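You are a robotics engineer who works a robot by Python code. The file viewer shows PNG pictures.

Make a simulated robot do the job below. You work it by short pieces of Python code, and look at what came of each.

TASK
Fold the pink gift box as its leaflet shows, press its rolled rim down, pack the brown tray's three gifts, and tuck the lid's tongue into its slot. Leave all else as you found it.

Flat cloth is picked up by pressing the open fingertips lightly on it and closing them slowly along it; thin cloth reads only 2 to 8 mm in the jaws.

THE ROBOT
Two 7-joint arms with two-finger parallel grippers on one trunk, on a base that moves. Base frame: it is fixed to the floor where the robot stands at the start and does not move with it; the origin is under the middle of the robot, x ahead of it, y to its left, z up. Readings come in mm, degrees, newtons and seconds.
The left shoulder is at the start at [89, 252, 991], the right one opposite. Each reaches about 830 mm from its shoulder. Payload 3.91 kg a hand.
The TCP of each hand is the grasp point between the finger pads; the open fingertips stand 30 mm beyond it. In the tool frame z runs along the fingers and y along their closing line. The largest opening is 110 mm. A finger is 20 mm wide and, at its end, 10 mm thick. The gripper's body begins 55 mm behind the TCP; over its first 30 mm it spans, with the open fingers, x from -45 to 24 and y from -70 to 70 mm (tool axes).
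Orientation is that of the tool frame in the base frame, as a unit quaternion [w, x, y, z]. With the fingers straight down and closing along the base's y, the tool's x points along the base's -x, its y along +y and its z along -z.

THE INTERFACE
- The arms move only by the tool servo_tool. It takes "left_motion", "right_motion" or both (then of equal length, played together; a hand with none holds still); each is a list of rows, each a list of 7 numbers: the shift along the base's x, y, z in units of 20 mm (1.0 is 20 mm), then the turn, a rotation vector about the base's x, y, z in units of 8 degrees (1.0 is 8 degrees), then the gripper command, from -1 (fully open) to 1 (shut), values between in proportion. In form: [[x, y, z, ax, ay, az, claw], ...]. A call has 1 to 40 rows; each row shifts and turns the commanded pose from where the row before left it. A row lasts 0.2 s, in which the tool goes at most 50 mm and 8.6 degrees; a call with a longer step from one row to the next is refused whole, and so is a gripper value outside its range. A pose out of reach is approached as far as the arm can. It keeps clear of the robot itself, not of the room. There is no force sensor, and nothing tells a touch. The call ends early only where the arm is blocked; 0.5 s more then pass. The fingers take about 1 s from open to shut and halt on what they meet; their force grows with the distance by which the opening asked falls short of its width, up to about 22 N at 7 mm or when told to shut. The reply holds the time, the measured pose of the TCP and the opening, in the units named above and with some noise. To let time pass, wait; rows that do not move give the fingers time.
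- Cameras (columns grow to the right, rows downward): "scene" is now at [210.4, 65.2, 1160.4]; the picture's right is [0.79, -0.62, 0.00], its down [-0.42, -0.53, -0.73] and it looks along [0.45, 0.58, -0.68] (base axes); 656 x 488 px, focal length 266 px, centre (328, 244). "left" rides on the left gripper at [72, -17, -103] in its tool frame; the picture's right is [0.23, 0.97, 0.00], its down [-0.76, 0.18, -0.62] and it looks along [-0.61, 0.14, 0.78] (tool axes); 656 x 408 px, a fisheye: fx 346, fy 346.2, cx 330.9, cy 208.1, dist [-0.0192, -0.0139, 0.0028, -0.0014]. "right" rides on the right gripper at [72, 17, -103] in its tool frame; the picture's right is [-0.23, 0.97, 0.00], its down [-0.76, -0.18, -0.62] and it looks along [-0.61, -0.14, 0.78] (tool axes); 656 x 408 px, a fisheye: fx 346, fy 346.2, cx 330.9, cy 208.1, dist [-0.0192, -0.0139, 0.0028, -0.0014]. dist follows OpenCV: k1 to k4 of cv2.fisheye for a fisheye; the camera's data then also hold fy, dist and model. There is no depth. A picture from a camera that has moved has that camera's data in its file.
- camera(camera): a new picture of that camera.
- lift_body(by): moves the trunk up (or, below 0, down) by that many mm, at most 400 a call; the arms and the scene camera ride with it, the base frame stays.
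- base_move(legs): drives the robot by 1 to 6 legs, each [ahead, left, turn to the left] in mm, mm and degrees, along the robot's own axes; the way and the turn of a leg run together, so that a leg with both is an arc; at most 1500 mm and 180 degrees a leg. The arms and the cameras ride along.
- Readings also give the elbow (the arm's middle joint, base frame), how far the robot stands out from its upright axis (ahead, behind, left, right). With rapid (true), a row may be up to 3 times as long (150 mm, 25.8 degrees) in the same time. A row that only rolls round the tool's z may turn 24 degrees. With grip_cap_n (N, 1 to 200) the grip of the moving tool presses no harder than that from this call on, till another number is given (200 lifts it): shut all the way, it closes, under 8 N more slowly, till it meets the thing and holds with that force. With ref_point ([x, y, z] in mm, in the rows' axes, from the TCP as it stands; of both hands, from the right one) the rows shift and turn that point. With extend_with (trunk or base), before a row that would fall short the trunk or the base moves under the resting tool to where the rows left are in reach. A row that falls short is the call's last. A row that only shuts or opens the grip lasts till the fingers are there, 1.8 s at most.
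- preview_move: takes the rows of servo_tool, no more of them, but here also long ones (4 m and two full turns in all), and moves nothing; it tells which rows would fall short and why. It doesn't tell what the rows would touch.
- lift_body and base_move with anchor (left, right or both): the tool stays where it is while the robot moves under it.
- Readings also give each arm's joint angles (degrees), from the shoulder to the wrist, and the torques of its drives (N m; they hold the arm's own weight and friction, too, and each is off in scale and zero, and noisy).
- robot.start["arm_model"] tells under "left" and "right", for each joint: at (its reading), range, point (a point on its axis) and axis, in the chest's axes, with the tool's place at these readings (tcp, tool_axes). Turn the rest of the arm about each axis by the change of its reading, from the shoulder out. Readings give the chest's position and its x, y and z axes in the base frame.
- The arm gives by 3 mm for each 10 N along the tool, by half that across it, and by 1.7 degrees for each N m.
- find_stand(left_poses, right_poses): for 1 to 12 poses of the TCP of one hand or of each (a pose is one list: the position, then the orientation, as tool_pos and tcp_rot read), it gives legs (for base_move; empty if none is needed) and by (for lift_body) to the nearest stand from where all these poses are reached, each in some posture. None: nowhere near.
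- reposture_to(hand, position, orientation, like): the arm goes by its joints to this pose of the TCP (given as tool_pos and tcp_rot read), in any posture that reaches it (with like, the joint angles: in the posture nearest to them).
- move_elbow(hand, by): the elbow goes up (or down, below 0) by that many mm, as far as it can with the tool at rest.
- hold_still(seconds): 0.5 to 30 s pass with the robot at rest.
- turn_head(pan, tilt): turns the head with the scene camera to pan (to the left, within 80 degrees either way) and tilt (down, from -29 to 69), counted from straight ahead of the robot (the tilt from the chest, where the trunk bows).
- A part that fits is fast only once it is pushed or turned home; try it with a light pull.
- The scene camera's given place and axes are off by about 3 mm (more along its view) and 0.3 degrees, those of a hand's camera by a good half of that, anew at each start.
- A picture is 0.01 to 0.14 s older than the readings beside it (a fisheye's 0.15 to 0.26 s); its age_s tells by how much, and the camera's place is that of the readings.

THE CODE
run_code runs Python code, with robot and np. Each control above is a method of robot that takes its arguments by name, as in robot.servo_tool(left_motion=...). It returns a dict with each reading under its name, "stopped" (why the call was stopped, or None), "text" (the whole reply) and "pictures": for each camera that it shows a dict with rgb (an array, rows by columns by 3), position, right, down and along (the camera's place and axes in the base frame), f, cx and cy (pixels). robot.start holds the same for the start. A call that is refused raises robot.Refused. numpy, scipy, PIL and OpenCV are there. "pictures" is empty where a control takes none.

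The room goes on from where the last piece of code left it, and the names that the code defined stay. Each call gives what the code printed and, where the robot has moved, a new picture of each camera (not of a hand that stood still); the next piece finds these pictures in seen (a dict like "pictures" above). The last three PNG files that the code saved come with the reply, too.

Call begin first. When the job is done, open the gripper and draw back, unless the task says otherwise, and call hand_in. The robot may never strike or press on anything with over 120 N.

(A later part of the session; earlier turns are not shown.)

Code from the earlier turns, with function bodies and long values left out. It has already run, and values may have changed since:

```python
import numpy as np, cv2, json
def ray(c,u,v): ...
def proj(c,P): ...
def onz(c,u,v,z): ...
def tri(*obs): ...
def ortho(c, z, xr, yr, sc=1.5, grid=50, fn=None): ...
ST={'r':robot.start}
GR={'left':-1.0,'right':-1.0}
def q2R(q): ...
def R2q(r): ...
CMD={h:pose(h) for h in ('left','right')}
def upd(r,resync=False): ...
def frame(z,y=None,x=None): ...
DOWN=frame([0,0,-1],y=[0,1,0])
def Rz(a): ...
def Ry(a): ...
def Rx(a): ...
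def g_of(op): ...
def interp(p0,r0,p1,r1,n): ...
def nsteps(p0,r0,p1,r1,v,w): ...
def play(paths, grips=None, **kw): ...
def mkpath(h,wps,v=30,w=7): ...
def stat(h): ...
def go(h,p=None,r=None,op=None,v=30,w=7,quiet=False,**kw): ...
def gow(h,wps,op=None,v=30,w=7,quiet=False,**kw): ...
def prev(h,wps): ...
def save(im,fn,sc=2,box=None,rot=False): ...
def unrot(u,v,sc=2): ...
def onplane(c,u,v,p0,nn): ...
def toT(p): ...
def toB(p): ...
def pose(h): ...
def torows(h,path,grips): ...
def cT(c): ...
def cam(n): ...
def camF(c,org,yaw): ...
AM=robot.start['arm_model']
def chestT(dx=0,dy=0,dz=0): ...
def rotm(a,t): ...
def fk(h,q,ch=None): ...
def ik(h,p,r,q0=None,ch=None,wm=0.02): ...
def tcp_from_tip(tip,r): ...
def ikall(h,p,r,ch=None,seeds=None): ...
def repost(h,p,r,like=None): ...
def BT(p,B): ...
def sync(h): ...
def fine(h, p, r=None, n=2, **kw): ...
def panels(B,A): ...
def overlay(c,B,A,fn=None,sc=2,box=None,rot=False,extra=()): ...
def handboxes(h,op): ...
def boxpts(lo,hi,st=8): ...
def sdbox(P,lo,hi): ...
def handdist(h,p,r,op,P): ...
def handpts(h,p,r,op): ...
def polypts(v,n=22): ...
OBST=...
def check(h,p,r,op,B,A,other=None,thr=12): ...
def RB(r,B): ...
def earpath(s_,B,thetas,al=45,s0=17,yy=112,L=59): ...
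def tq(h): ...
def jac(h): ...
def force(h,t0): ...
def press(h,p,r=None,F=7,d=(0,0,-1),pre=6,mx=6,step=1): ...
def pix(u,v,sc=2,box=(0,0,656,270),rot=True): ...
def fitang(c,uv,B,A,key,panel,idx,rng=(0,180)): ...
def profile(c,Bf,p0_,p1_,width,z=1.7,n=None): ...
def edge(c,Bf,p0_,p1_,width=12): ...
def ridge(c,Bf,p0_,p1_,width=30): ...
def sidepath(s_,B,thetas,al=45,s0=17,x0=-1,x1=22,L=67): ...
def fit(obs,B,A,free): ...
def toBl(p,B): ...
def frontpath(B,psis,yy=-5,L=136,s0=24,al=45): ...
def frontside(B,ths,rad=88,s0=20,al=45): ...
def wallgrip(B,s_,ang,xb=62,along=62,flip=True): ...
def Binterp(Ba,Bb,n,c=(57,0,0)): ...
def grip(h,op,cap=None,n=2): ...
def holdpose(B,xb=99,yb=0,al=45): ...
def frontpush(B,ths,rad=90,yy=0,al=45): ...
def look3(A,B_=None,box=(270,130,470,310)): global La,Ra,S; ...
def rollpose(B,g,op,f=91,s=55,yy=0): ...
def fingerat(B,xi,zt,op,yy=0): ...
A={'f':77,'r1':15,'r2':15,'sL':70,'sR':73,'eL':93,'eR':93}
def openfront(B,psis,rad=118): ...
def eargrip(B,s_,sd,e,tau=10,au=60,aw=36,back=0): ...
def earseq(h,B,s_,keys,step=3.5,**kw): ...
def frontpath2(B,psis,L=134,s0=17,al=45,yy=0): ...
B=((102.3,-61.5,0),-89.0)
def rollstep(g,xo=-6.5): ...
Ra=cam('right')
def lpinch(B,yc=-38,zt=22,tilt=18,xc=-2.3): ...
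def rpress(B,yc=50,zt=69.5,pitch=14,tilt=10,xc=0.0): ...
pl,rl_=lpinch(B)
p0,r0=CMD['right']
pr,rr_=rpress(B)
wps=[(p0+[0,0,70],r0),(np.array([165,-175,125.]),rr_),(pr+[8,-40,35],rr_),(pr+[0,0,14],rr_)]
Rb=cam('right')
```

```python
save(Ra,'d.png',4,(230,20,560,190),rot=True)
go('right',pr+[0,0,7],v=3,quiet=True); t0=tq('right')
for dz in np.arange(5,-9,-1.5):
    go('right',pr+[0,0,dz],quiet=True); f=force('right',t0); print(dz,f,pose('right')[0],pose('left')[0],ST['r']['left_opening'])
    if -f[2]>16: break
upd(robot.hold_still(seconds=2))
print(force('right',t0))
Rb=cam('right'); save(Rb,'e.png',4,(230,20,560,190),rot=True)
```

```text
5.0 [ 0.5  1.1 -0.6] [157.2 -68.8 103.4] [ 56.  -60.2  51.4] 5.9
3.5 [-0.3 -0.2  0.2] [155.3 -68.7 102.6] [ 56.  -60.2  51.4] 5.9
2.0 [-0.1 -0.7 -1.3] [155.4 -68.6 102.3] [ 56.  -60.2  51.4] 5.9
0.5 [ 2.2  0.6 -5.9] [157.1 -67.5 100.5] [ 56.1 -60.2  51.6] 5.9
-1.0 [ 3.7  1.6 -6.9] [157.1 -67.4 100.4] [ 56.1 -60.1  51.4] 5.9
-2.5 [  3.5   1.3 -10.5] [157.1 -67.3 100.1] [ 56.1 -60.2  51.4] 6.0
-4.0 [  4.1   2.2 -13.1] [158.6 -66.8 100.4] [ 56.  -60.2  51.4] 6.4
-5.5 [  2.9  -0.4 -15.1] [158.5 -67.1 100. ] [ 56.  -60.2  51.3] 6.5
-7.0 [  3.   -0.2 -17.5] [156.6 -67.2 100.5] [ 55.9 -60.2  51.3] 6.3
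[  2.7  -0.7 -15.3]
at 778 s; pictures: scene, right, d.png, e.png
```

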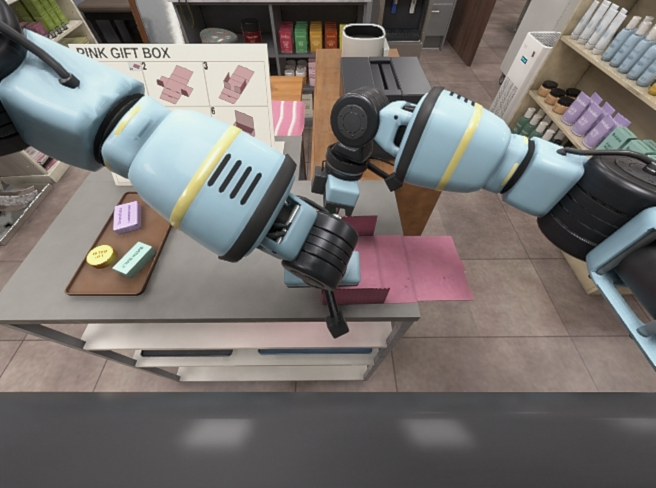

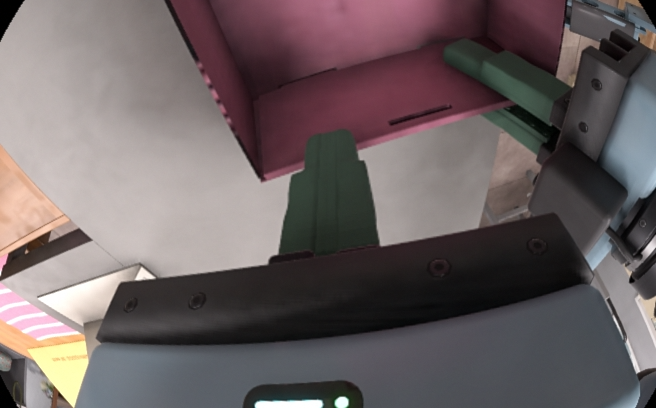

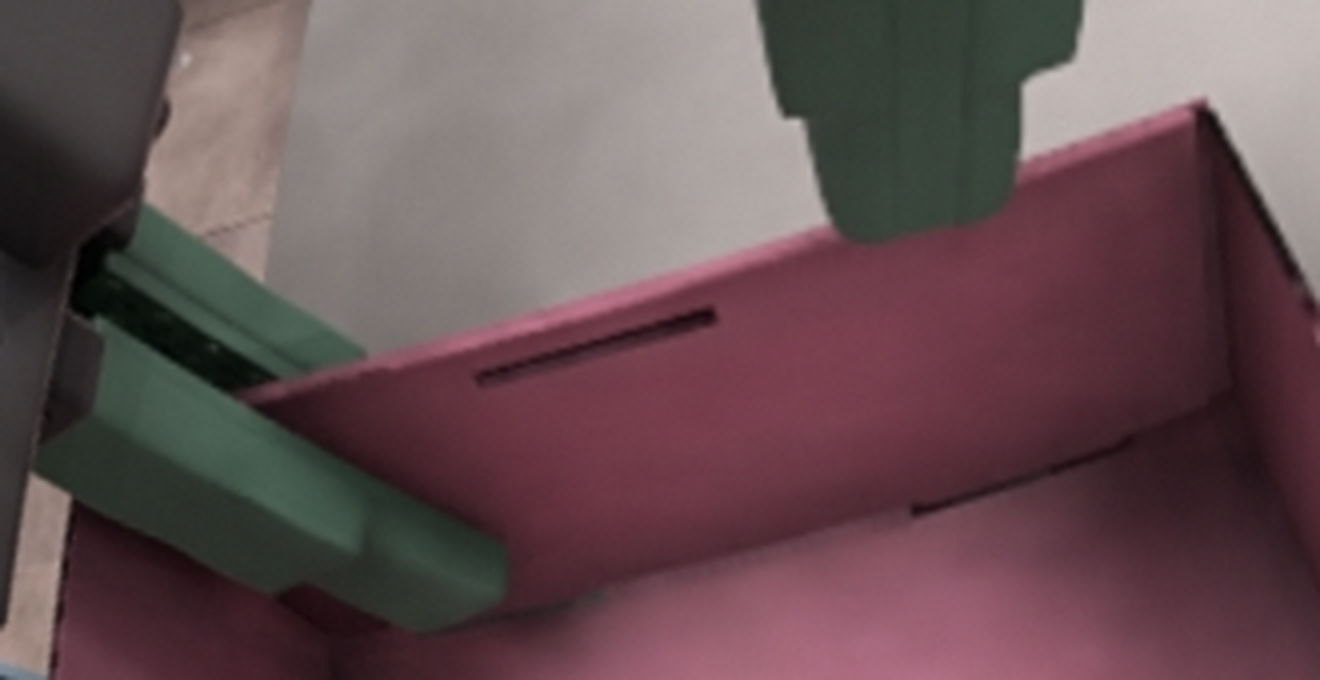

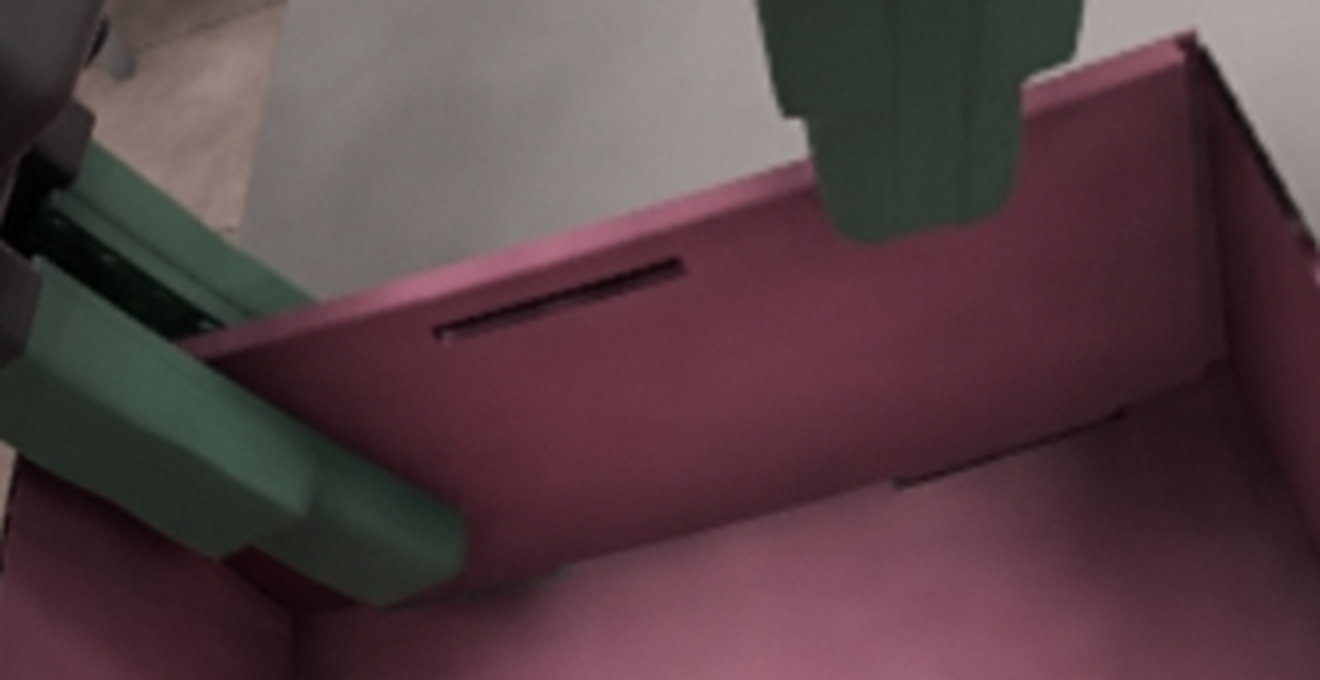

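```python
upd(robot.hold_still(seconds=8))
grip('left',16,n=4); upd(robot.hold_still(seconds=3))
print(force('right',t0),pose('right')[0])
Rb=cam('right'); save(Rb,'d.png',4,(230,20,560,190),rot=True)
go('right',pr+[0,0,8],v=2); upd(robot.hold_still(seconds=1.5))
Rb=cam('right'); save(Rb,'e.png',4,(230,20,560,190),rot=True)
```

```text
left opening 15.7
[  1.2  -1.  -12.9] [157.  -66.4  98.9]
right p [157.5 -66.7 107.4] err [0.1 1.1 1.2] rerr [-0.   0.2  0.3] open 0.0 j [108.   14.6 -81.2  79.4  94.8 -86.4 -26.5]
at 794 s; pictures: scene, right, left, d.png, e.png
```

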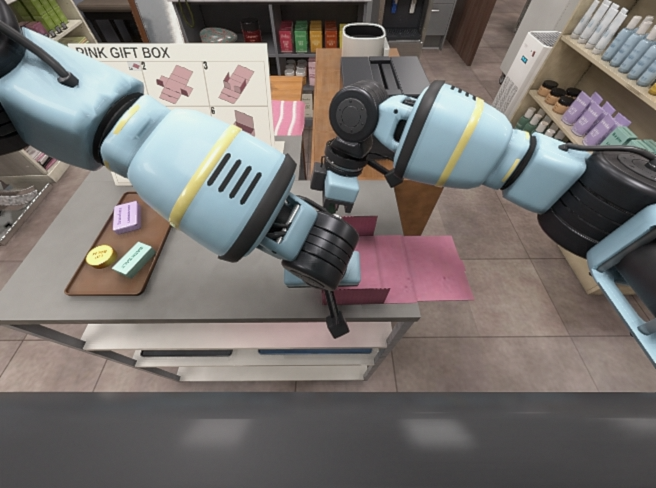

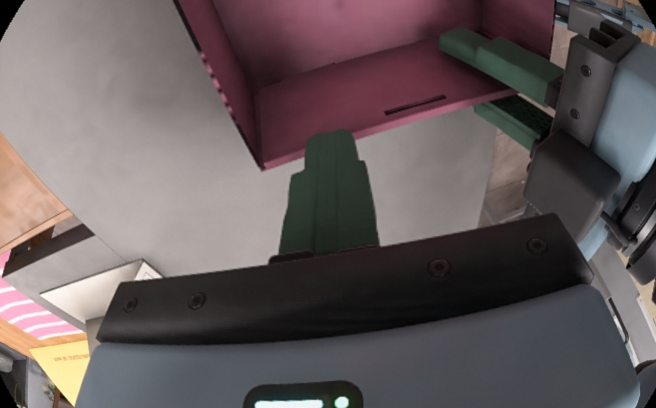

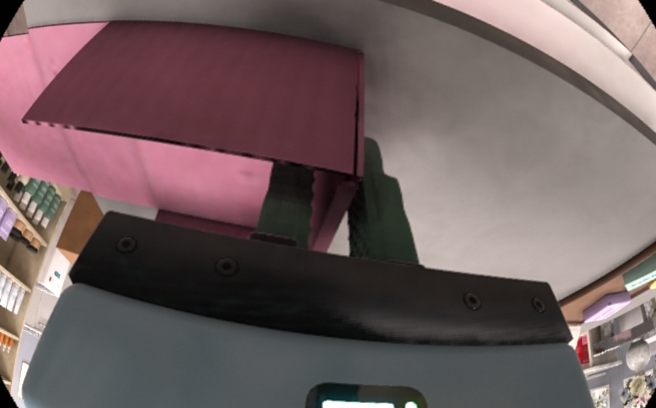

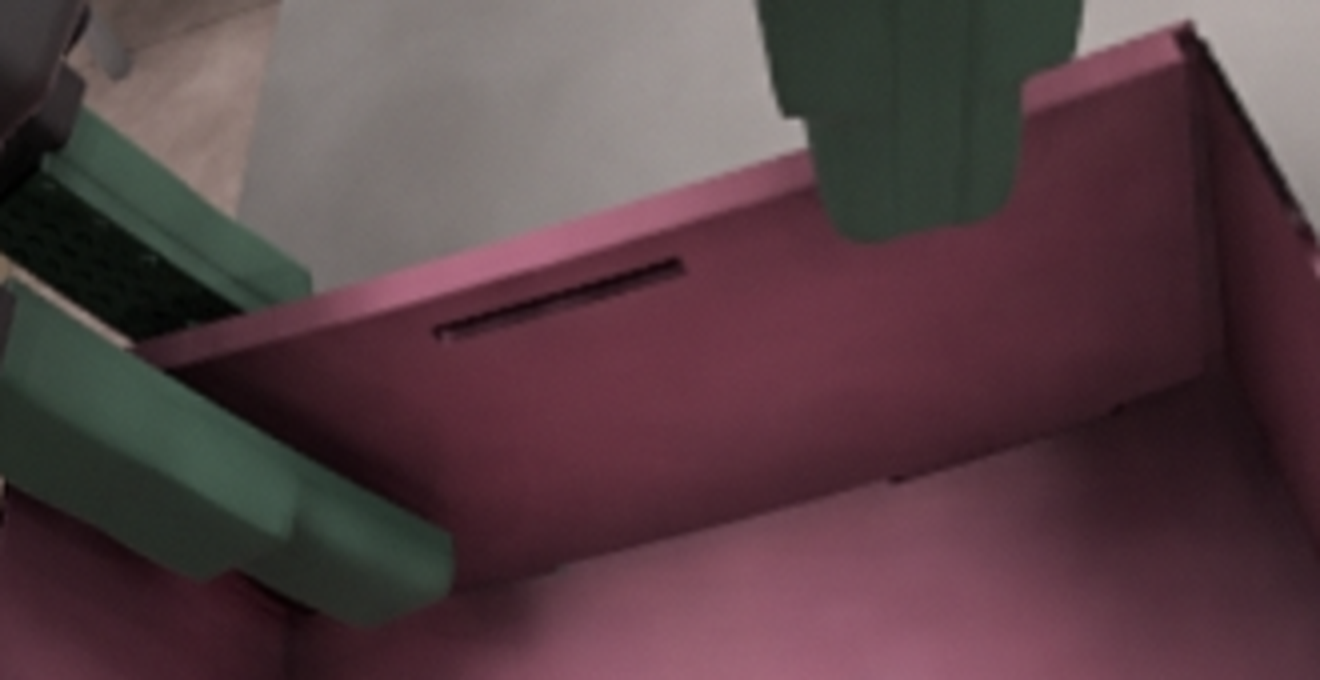

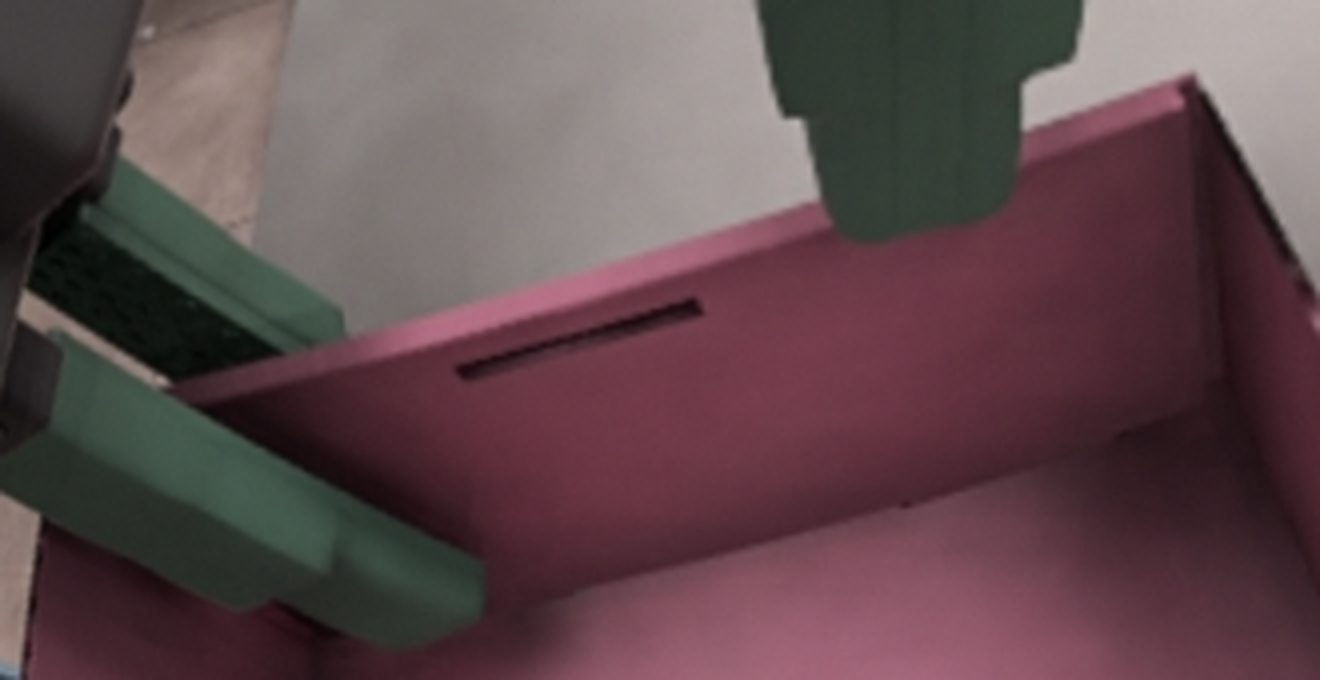

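```python
grip('left',40,n=4); upd(robot.hold_still(seconds=3))
Rb=cam('right'); save(Rb,'d.png',4,(230,20,560,190),rot=True)
Lb=cam('left'); save(Lb,'e.png',4,(230,100,450,280),rot=True)
```

```text
left opening 39.5
at 798 s; pictures: scene, left, d.png, e.png
```

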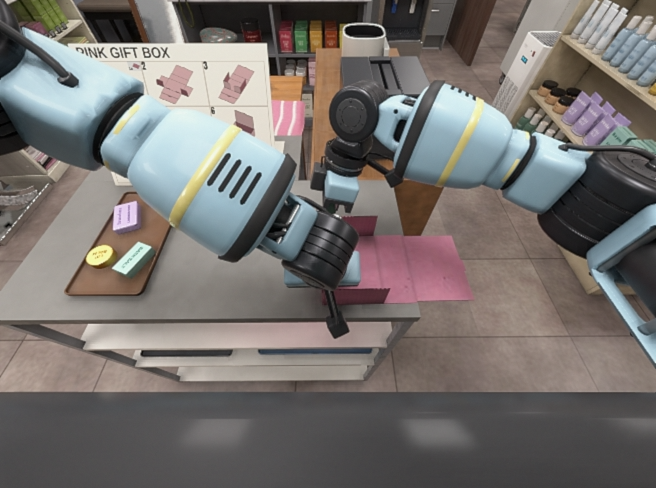

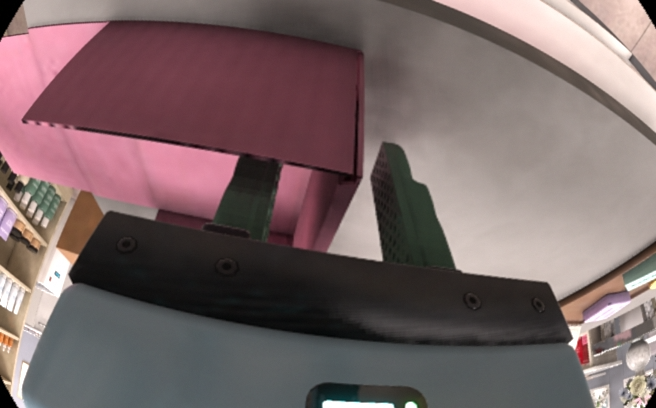

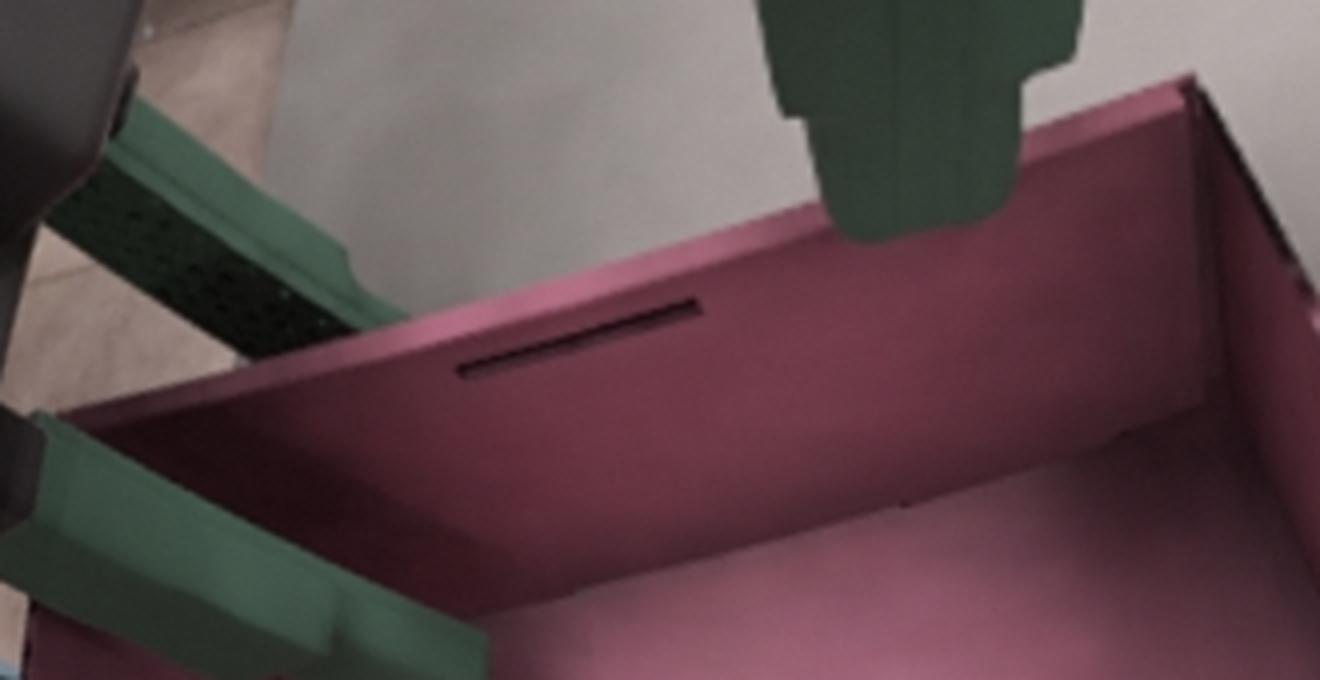

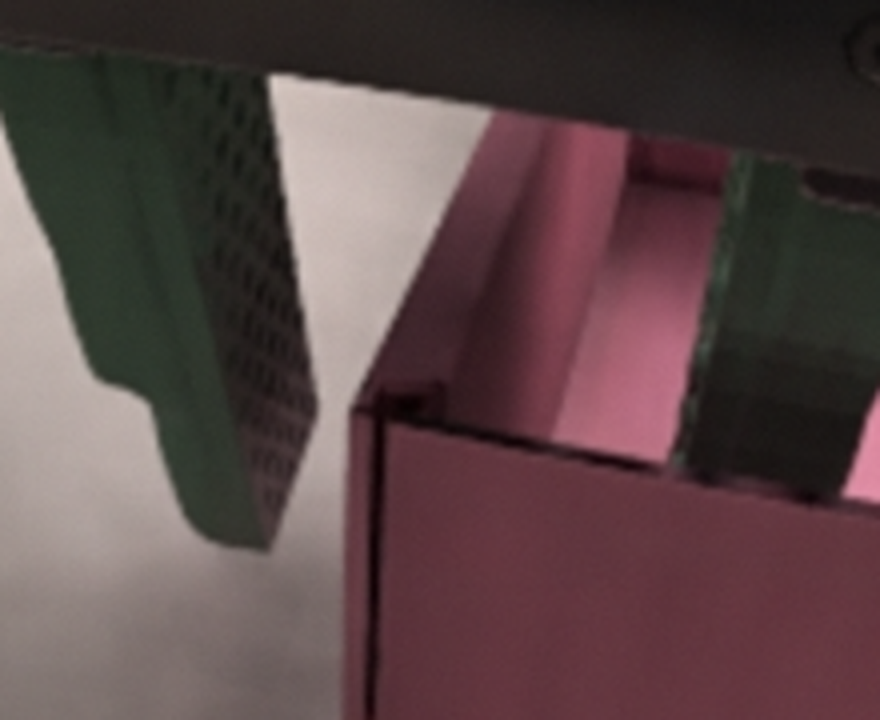

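```python
p,r=CMD['left']
gow('left',[(p-r.apply([0,0,70]),r,10),(p-r.apply([0,0,70])+[0,130,10],r,25)])
for yc in (0,-42):
    pr2,rr2=rpress(B,yc=yc,zt=70,pitch=8,tilt=0,xc=-1.0)
    print(check('right',pr2,rr2,0,B,A,other=(CMD['left'][0],CMD['left'][1],40),thr=0))
    go('right',pr2+[0,0,12],rr2,v=12,quiet=True)
    press('right',pr2,rr2,F=17,pre=6,mx=10,step=2)
    upd(robot.hold_still(seconds=3))
    if yc==0: Rb=cam('right'); save(Rb,'d.png',2.5,(100,0,620,220),rot=True)
    go('right',pr2+[0,0,12],rr2,v=4,quiet=True)
go('right',pr2+[40,-20,50],rr2,v=15)
Rb=cam('right'); save(Rb,'e.png',2.5,(100,0,620,220),rot=True)
```

```text
left p [ 32.3  70.  126.2] err [-1.1  0.4 -0.9] rerr [-0.4 -0.   0.1] open 39.5 j [ 146.3   32.1 -123.9  136.3   75.1  -64.2  106.3]
['OTHER body 32']
press right depth 10.0 force [ -1.4   0.2 -18.4]
right p [103.  -62.7  98.7] err [0.7 2.  9. ] rerr [ 0.  -0.3  0.1] open 0.0 j [109.3  17.2 -87.   98.7  83.5 -83.7 -10.3]
['OTHER body 30']
press right depth 10.0 force [  0.8  -1.6 -18.8]
right p [ 60.9 -64.   99.4] err [0.6 1.5 9.7] rerr [ 0.  -0.2  0.2] open 0.0 j [110.   18.7 -87.6 108.   83.  -84.   -2.5]
right p [ 98.8 -85.5 149.6] err [-1.5 -0.1 -0.1] rerr [-0.2  0.1  0.1] open 0.0 j [114.2  20.7 -83.6 102.3  89.2 -88.2 -10. ]
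at 825 s; pictures: scene, right, left, d.png, e.png
```

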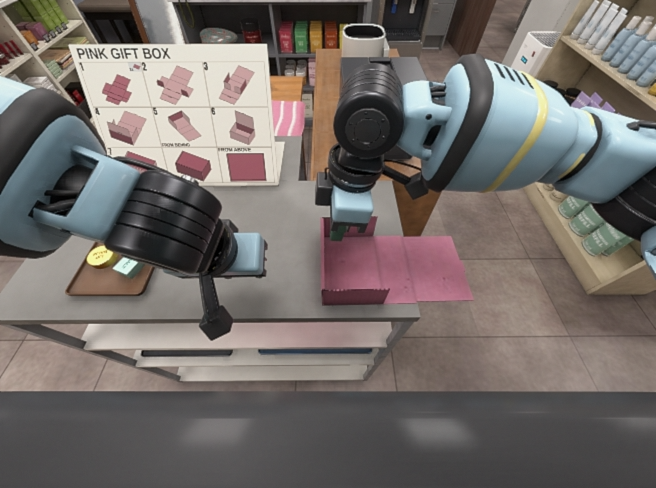

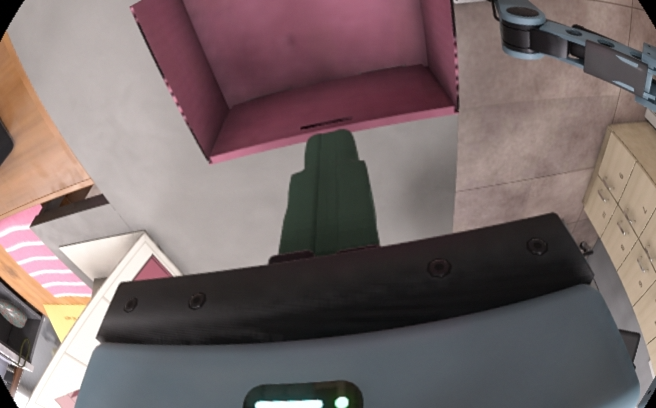

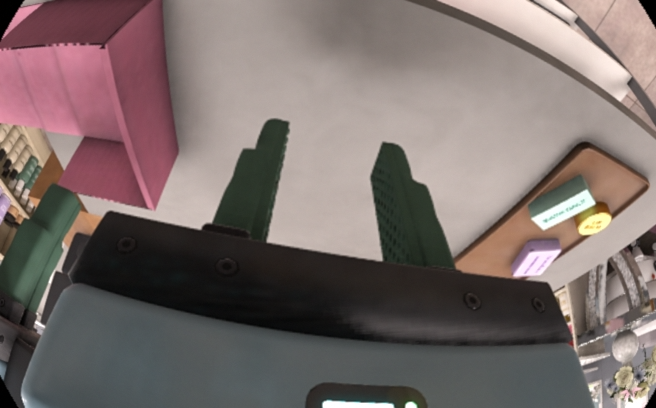

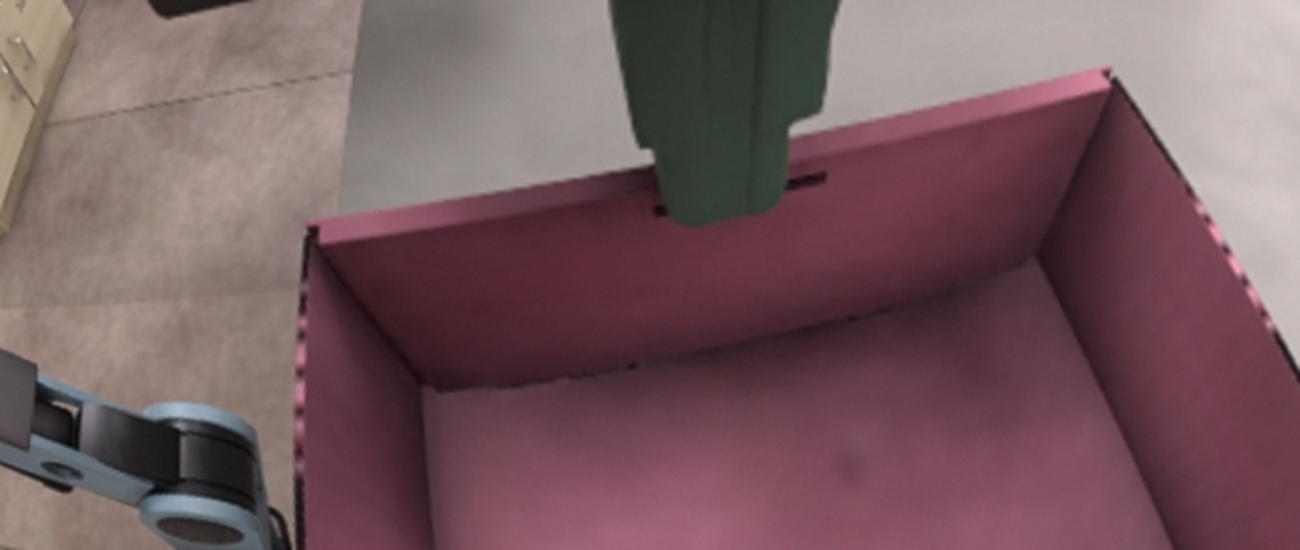

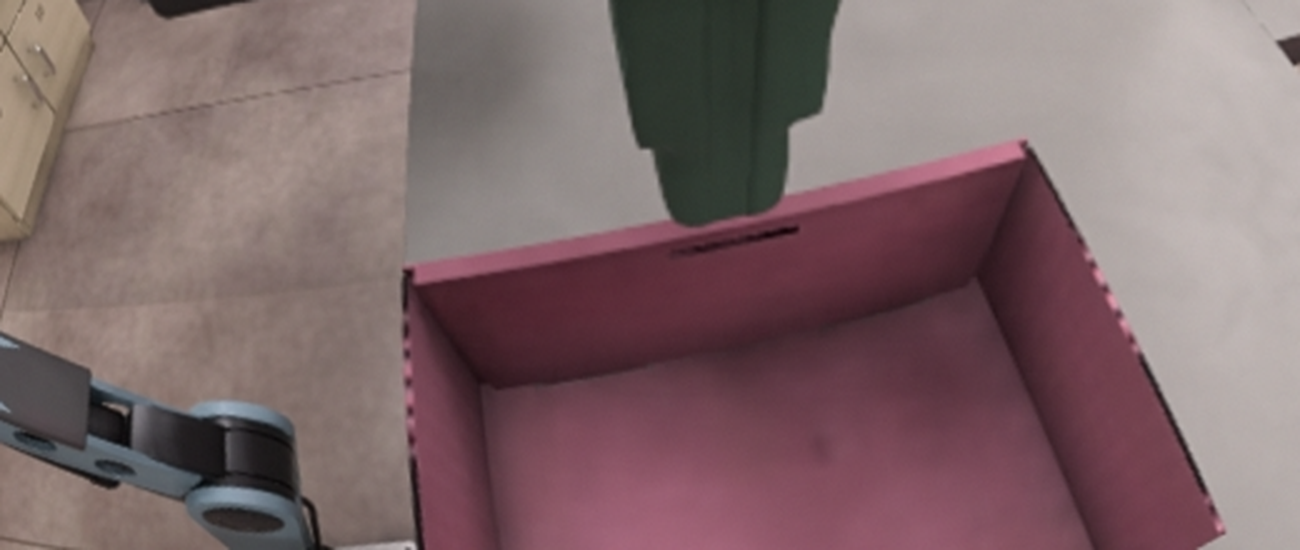

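```python
print(OBST)
A={'f':90,'r1':90,'r2':90,'sL':90,'sR':90,'eL':90,'eR':90}
XB,HB,LL=115.0,62.5,111.5
def lidgrip(B,b,l=0,d=27,psi=20,yc=-78,off=0):
    o=np.array([XB,0,1.0])+HB*np.array([np.cos(np.radians(b)),0,np.sin(np.radians(b))])
    Rl=Ry(-(b+l)); s,c=np.sin(np.radians(psi)),np.cos(np.radians(psi))
    r=Rl*frame(np.array([-s,c,0]),x=np.array([c,s,0]))
    return BT(o+Rl.apply([d,yc,off]),B),RB(r,B)
def lhold(B,xb=78,al=15,yb=0):
    r=RB(Ry(-al)*DOWN,B); return BT((xb,yb,1.7),B)-r.apply([10,0,30]),r
pl,rl_=lhold(B); print(pl,rl_.as_matrix().round(2))
for b in (0,45,90):
    print(b,check('left',pl,rl_,58,B,dict(A,b=b),other=(*lidgrip(B,b),7),thr=20))
```

```text
{'table': ([-2.5, -237, -30], [378, 585, 0]), 'tray': ([48, 296, 0], [340, 460, 14]), 'leaflet': ([358, 60, 0], [560, 500, 320]), 'till': ([520, -300, -100], [800, -60, 150])}
[ 103.7 -141.4   33.3] [[-0.   1.   0. ]
 [ 1.   0.  -0.3]
 [-0.3  0.  -1. ]]
0 ['floor~tip+ 1.3', 'sideL~body 15.6', 'sideR~body 15.6', 'table~tip+ 1.7', 'OTHER tip- 89']
45 ['floor~tip+ 1.3', 'sideL~body 15.6', 'sideR~body 15.6', 'table~tip+ 1.7', 'OTHER fin- 55']
90 ['floor~tip+ 1.3', 'sideL~body 15.6', 'sideR~body 15.6', 'back~tip+ 19.7', 'lid~body 8.0', 'table~tip+ 1.7', 'OTHER tip- -0']
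at 825 s; pictures: none, as the robot has not moved
```

```python
pl,rl_=lhold(B,xb=62,al=22,yb=0); print(pl)
for b in (0,45,90):
    print(b,check('left',pl,rl_,58,B,dict(A,b=b),other=(*lidgrip(B,b),7),thr=20))
q,e,m,pts=ik('left',pl,rl_); print('L',q,e,m)
for psi in (0,20,35):
    q=None
    print('psi',psi)
    for b in (90,60,30,0):
        p,r=lidgrip(B,b,psi=psi,d=27 if psi<30 else 32); q,e,m,pts=ik('right',p,r,q); print(b,p,q,round(e,1),round(m),np.array(pts)[3],check('right',p,r,8,B,dict(A,b=b),thr=10))
print(AM['right']['range'])
```

```text
[ 103.3 -121.5   33.3]
0 ['floor~tip- 1.7', 'sideL~body 12.4', 'sideR~body 12.4', 'rim~body 17.0', 'inner~body 17.0', 'table~tip- 1.7', 'OTHER tip- 105']
45 ['floor~tip- 1.7', 'sideL~body 12.4', 'sideR~body 12.4', 'rim~body 17.0', 'inner~body 17.0', 'table~tip- 1.7', 'OTHER body 81']
90 ['floor~tip- 1.7', 'sideL~body 12.4', 'sideR~body 12.4', 'rim~body 17.0', 'inner~body 17.0', 'table~tip- 1.7', 'OTHER fin- 13']
L [107.   15.4 -96.4  95.   82.1 -60.   -8.9] 0.01781059040125149 38.41606390871745
psi 0
90 [  26.3 -177.8   90.5] [ 53.1  35.8 -85.6 134.9 -61.7 -89.9 -99.6] 0.0 9 [-173.1 -488.7   65.1] ['lid~tip+ 2.0']
60 [  27.1 -222.6   78.5] [ 31.   40.7 -62.9 136.3 -66.1 -71.  -70. ] 0.0 8 [-269.3 -514.8   55.5] ['lid~tip+ 2.4']
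30 [  27.7 -255.3   45.8] [ 17.3  41.1 -48.6 132.2 -71.4 -58.3 -33.4] 0.0 12 [-327.2 -519.3   59. ] ['lid~tip+ 3.2']
0 [  27.9 -267.3    1. ] [  9.1  35.8 -39.7 124.2 -80.5 -48.2   5. ] 0.0 20 [-366.5 -496.6   50.2] ['lid~tip- 3.8']
psi 20
90 [  26.3 -177.8   90.5] [  69.2   34.5  -90.7  143.   -30.1 -105.3  -99.1] 0.0 1 [-105.5 -482.   105.2] ['back~tip+ 8.3', 'lid~tip+ 2.0']
60 [  27.1 -222.6   78.5] [  99.3   44.3 -127.3  144.   -32.4  -95.6  -41.3] 7.4 0 [ -62.4 -534.1  226. ] ['back~tip+ 7.5', 'lid~tip+ 2.4']
30 [  27.7 -255.3   45.8] [ 57.2  63.5 -88.2 137.9 -53.8 -61.2 -19.1] 0.0 6 [-211.6 -602.4  171.4] ['back~tip+ 7.2', 'lid~tip+ 3.2']
0 [  27.9 -267.3    1. ] [ 35.6  59.5 -70.1 123.7 -81.1 -51.1  26.8] 0.0 20 [-262.2 -590.2  133.7] ['back~tip- 7.4', 'lid~tip- 3.8']
psi 35
90 [  26.3 -177.8   95.5] [ 133.2   11.1 -134.   144.    28.8  -98.4  -35.8] 6.8 0 [  26.7 -361.7  392. ] ['back~tip+ 7.0', 'lid~tip+ 2.0']
60 [  27.1 -225.1   82.8] [ 125.    41.2 -147.   144.   -21.5  -76.5  -23.6] 27.6 0 [ -36.  -525.7  331.9] ['back~tip+ 6.3', 'lid~tip+ 2.4']
30 [  27.7 -259.7   48.2] [  80.9   71.6 -106.9  138.8  -47.8  -44.3  -11.1] 0.0 5 [-198.1 -624.9  237.6] ['back~tip+ 6.1', 'lid~tip+ 3.2']
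0 [  28.  -272.3    1. ] [ 44.2  66.3 -76.2 120.2 -96.9 -40.6  48.3] 0.0 24 [-246.4 -610.9  171.9] ['back~tip- 6.3', 'lid~tip- 3.8', 'table~tip+ 9.6']
[[-66.0, 170.0], [-23.0, 147.0], [-147.0, 147.0], [2.0, 144.0], [-164.0, 164.0], [-115.0, 115.0], [-172.0, 172.0]]
at 825 s; pictures: none, as the robot has not moved
```

```python
def lidgrip(B,b,l=0,d=27,psi=20,yc=-78,off=0,flip=False):
    o=np.array([XB,0,1.0])+HB*np.array([np.cos(np.radians(b)),0,np.sin(np.radians(b))])
    Rl=Ry(-(b+l)); s,c=np.sin(np.radians(psi)),np.cos(np.radians(psi))
    r=Rl*frame(np.array([-s,c,0]),x=np.array([c,s,0])*(-1 if flip else 1))
    return BT(o+Rl.apply([d,yc,off]),B),RB(r,B)
for psi,d,yc in ((90,90,0),(70,90,-20),(55,80,-55),(45,60,-70)):
  for flip in (False,True):
    q=None
    print('psi',psi,flip)
    for b in (90,60,30,0):
        p,r=lidgrip(B,b,psi=psi,d=d,yc=yc,flip=flip); q,e,m,pts=ik('right',p,r,q); print(b,p,q,round(e,1),round(m),np.array(pts)[3],check('right',p,r,8,B,dict(A,b=b),thr=1))
```

```text
psi 90 False
90 [ 104.3 -176.5  153.5] [ 127.    31.2  -97.8  107.7   96.6  -84.8 -105.5] 0.0 30 [  -1.1 -465.6  368. ] []
60 [ 105.6 -252.7  133.1] [  98.8   55.8  -70.8  112.3   99.7  -73.1 -128.6] 0.0 32 [ -96.  -577.7  264.6] []
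30 [ 106.6 -308.5   77.2] [  54.8   53.6  -29.5   99.1  114.5  -73.7 -161.4] 0.0 11 [-180.1 -577.4  149.3] []
0 [ 107. -329.    1.] [  45.     9.5   23.5   74.1   92.2 -115.  -172. ] 10.7 0 [-175.  -384.9   20.4] []
psi 90 True
90 [ 104.3 -176.5  153.5] [127.2  31.1 -98.  107.7  96.7 -84.6  74.5] 0.0 30 [  -1.1 -465.4  368.7] []
60 [ 105.6 -252.7  133.1] [102.   56.3 -74.9 112.3 101.1 -71.1  51. ] 0.0 32 [ -95.4 -579.3  274.7] []
30 [ 106.6 -308.5   77.2] [ 63.6  60.  -44.3  99.1 122.8 -66.1  14.2] 0.0 41 [-173.2 -596.1  187. ] []
0 [ 107. -329.    1.] [ 46.3  39.2 -22.9  70.4 134.  -87.  -11. ] 0.0 28 [-187.8 -519.2   80.9] []
psi 70 False
90 [  84.3 -176.8  153.5] [127.   34.6 -98.2 125.6  74.3 -83.3 -88.6] 0.0 18 [ -10.3 -483.4  366. ] []
60 [  85.6 -253.1  133.1] [  96.8   64.6  -73.4  130.6   75.4  -58.8 -109.9] 0.0 13 [-138.2 -606.8  271.4] []
30 [  86.6 -308.9   77.2] [  39.8   66.8  -27.3  116.7  110.7  -41.3 -157.4] 0.0 15 [-242.5 -618.3  188.6] []
0 [  87.  -329.3    1. ] [  33.6    2.4   31.3   90.7   90.1 -102.5 -172. ] 2.3 0 [-238.3 -347.1   -3.6] []
psi 70 True
90 [  84.3 -176.8  153.5] [126.7  34.6 -97.9 125.6  74.2 -83.5  91.4] 0.0 18 [ -10.2 -483.4  364.8] []
60 [  85.6 -253.1  133.1] [ 92.9  64.  -68.8 130.6  75.  -60.7  69.6] 0.0 13 [-139.  -605.3  261.7] []
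30 [  86.6 -308.9   77.2] [ 47.8  71.2 -38.4 116.8 116.6 -36.1  19. ] 0.0 27 [-233.7 -627.   214.6] []
0 [  87.  -329.3    1. ] [ 26.3  40.6 -10.3  90.1 134.  -63.5  -9.1] 0.0 30 [-275.6 -530.5   67.2] []
psi 55 False
90 [  49.3 -177.4  143.5] [ 127.9   33.  -105.3  140.    54.3  -87.9  -70.6] 0.0 4 [  -6.2 -475.6  367.7] []
60 [  50.6 -248.7  124.4] [ 127.2   67.2 -116.2  144.    40.5  -46.3  -75.7] 4.5 0 [-144.6 -614.6  336. ] []
30 [  51.5 -300.8   72.2] [ 74.5  82.9 -81.9 130.9  40.   -2.2 -86.1] 0.0 13 [-244.5 -644.6  278.7] []
0 [  51.8 -319.9    1. ] [ 44.1  70.1 -64.6 105.7  29.2  37.7 -71.7] 0.0 38 [-247.2 -621.6  194.2] []
psi 55 True
90 [  49.3 -177.4  143.5] [ 126.8   33.2 -104.2  140.    54.1  -88.8  108.8] 0.0 4 [  -6.  -476.5  362.6] []
60 [  50.6 -248.7  124.4] [ 126.6   67.3 -115.5  144.    40.7  -46.5  104. ] 4.5 0 [-144.8 -614.8  334.5] []
30 [  51.5 -300.8   72.2] [ 50.8  81.7 -56.5 130.9  70.3  -5.3  62.2] 0.0 13 [-254.9 -643.6  263.4] []
0 [  51.8 -319.9    1. ] [ 52.8  71.1 -75.4 105.7  35.   39.4 103.8] 0.0 38 [-234.6 -623.5  204.7] []
psi 45 False
90 [  34.3 -177.7  123.5] [ 138.5   21.3 -124.3  144.    42.8  -86.   -49.3] 4.5 0 [   6.6 -416.4  421.1] []
60 [  35.4 -238.9  107.1] [ 136.    59.4 -137.   144.    11.2  -43.6  -49.5] 25.9 0 [-114.  -594.5  361.5] []
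30 [  36.2 -283.8   62.2] [ 55.6  79.9 -70.5 136.8 -33.3 -18.8 -20.8] 0.0 7 [-249.5 -640.6  252.1] []
0 [  36.5 -300.2    1. ] [  57.    71.2  -86.6  114.1 -116.5  -39.6   73.7] 0.0 30 [-230.9 -623.4  206.3] []
psi 45 True
90 [  34.3 -177.7  123.5] [ 131.5   25.2 -118.2  144.    41.1  -91.4  124.7] 4.4 0 [   9.  -436.6  383.9] []
60 [  35.4 -238.9  107.1] [ 134.9   60.  -135.6  144.    12.   -43.8  129.3] 25.9 0 [-115.6 -596.   357.7] []
30 [  36.2 -283.8   62.2] [ 18.8  72.  -28.9 136.8   2.6 -15.3 117.8] 0.0 7 [-290.8 -629.8  204.6] []
0 [  36.5 -300.2    1. ] [ 17.3  62.5 -37.  114.1  32.8  25.4  97. ] 0.0 30 [-305.8 -604.5  152.5] []
at 825 s; pictures: none, as the robot has not moved
```

```python
LG=lambda b,l=0,d=90,off=0,B_=None: lidgrip(B_ or B,b,l=l,d=d,psi=90,yc=0,off=off,flip=True)
for xb,al in ((62,22),(70,28),(78,32)):
    pl,rl_=lhold(B,xb=xb,al=al)
    print(xb,al,check('left',pl,rl_,58,B,dict(A,b=92),other=(*LG(92),8),thr=20))
p90,r90=LG(90);p45,r45=LG(45);pa,ra=LG(0,d=160)
wps=[(np.array([110,-260,170.]),r90),(np.array([108,-370,120.]),r45),(pa,ra)]
prev('right',wps+[LG(0)])
for p,r in mkpath('right',wps,40,15): 
    c=check('right',p,r,40,B,A,thr=25)
    if c: print(p,c)
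```

```text
62 22 ['floor~tip- 1.7', 'sideL~body 12.4', 'sideR~body 12.4', 'rim~body 17.0', 'inner~body 17.0', 'table~tip- 1.7', 'OTHER body -1']
70 28 ['floor~tip- 1.0', 'sideL~body 10.5', 'earL~body 18.4', 'sideR~body 10.5', 'earR~body 18.4', 'front~body 19.4', 'rim~body 15.0', 'inner~body 15.0', 'table~tip+ 1.7', 'OTHER body 10']
78 32 ['floor~tip+ 1.3', 'sideL~body 10.0', 'earL~body 18.7', 'sideR~body 10.0', 'earR~body 18.7', 'front~body 19.6', 'rim~body 15.4', 'inner~body 15.4', 'table~tip+ 1.7', 'OTHER body 16']
every row is in reach
[ 108.1 -384.5   60.5] ['lid~tip- 23.3']
[ 108.1 -391.7   30.8] ['lid~tip- 10.4']
[ 108.2 -398.9    1. ] ['lid~tip+ 23.4']
at 825 s; pictures: scene
```

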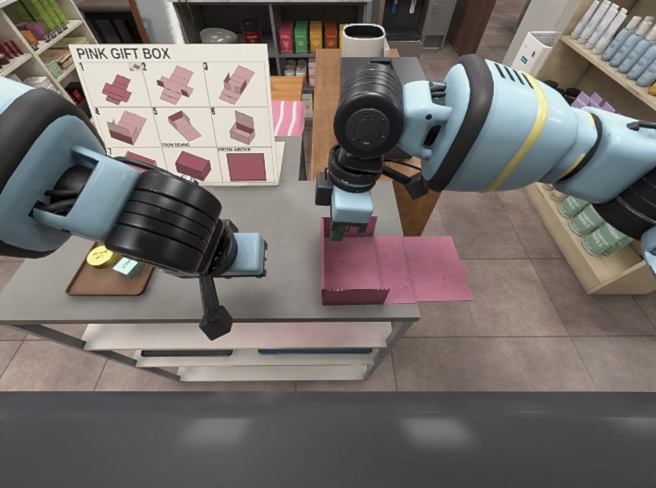

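```python
pa,ra=LG(0,d=168)
go('right',np.array([150,-200,170.]),r90,op=40,v=25)
V1=cam('right')
gow('right',[(np.array([110,-280,170.]),r90),(np.array([108,-385,120.]),r45),(pa,ra)],v=25,w=6)
pl,rl_=lhold(B,xb=75,al=32)
wps=[(pl+[0,60,110],rl_),(pl+[0,0,60],rl_),(pl+[0,0,14],rl_)]
prev('left',wps)
for p,r in mkpath('left',wps,30,15): 
    c=check('left',p,r,58,B,A,thr=20)
    if c: print(p,c)
overlay(V1,B,A,'a.png',2,(0,0,656,270),rot=True)
V2=cam('right'); overlay(V2,B,A,'b.png',2,(0,0,656,270),rot=True)
```

```text
right p [ 148.7 -200.9  170.1] err [-1.3 -0.9  0.1] rerr [-0.1  0.1  0.1] open 39.9 j [119.2  31.9 -85.   98.7  92.  -95.5  65.6]
right p [ 108.5 -407.     2.5] err [ 0.2 -0.   1.5] rerr [ 0.2 -0.1  0.4] open 39.9 j [ 63.5  52.7 -57.6  57.3 160.6 -91.4 -27.8]
every row is in reach
[ 103.5 -129.1   46.4] ['floor~tip+ 14.6', 'sideL~body 16.0', 'sideR~body 16.0', 'table~tip+ 15.7']
at 832 s; pictures: scene, right, a.png, b.png
```

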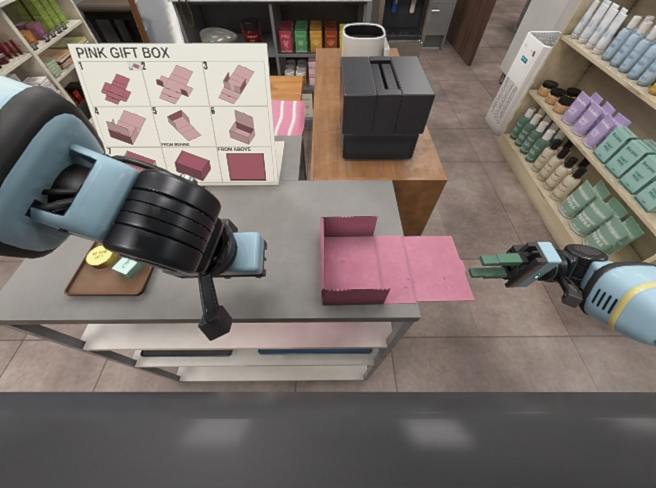

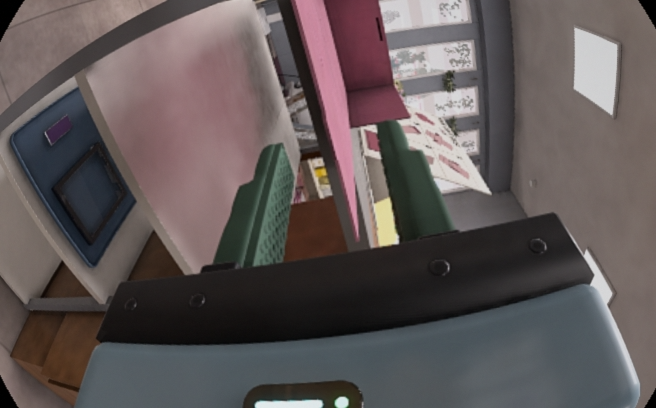

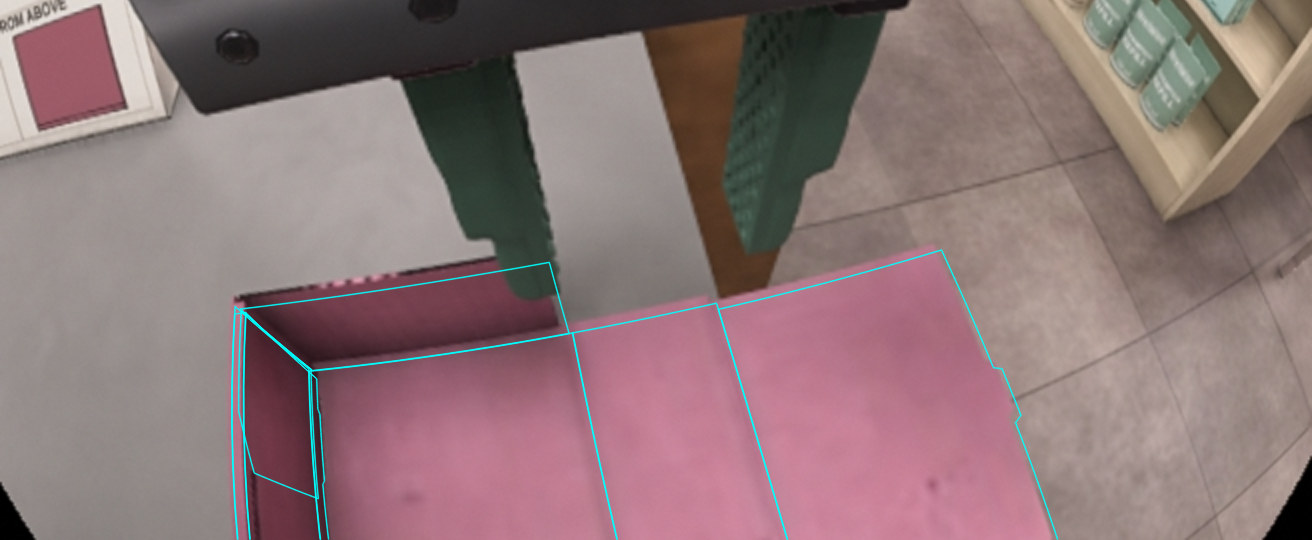

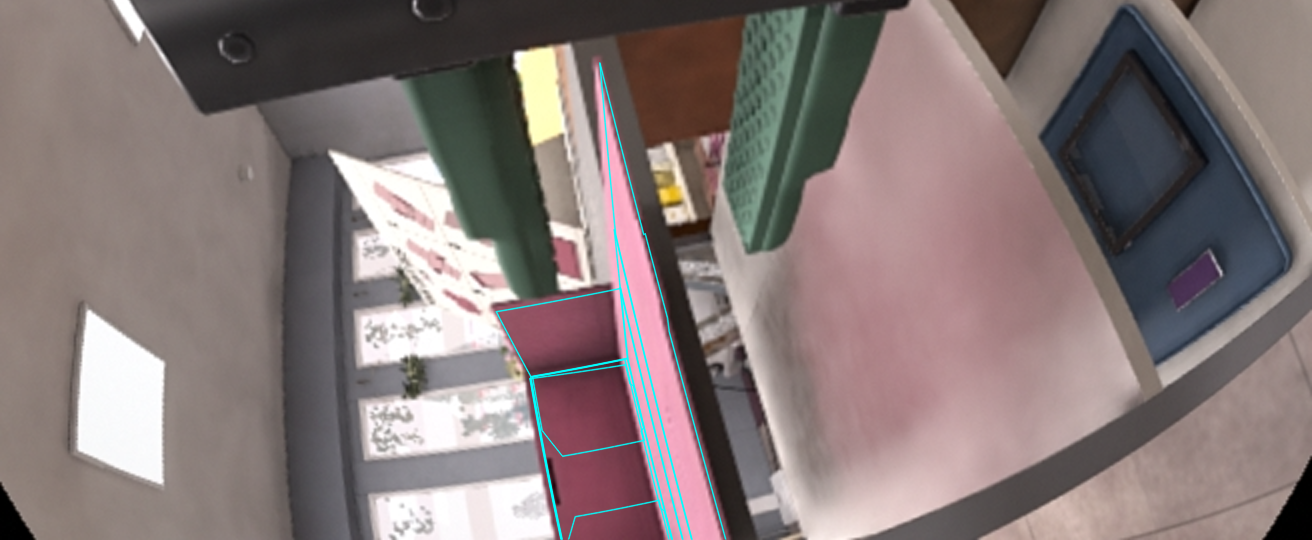

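```python
gow('left',wps[:2],op=58,v=25)
press('left',pl,rl_,F=9,pre=6,mx=8,step=1.5)
go('right',*LG(0),v=15)
grip('right',8,n=6)
path=[LG(b) for b in np.arange(3,91,3)]
t=robot.preview_move(right_motion=torows('right',path,[GR['right']]*len(path)));print(t['text'][:300])
look3(A,box=(280,170,520,330))
```

```text
left p [ 102.2 -129.2   95.6] err [-1.3 -0.1  3.2] rerr [0.1 0.  0. ] open 57.5 j [ 128.6   15.5 -114.5  100.4  103.7  -35.6  -11.8]
press left depth 5.0 force [ 1.5  1.2 -9.3]
left p [ 102.8 -129.8   33.1] err [-0.7 -0.7  5.7] rerr [-0.3  0.   0.1] open 57.5 j [ 121.4   14.  -117.4   96.7   97.6  -31.4  -12. ]
right p [ 106.4 -329.1    4.2] err [-0.5 -0.1  3.2] rerr [ 0.1 -0.2  0.3] open 39.9 j [ 50.7  45.  -35.5  70.5 144.1 -82.8 -16.3]
right opening 7.8
every row is in reach
at 846 s; pictures: scene, right, left, a.png, b.png, c.png
```

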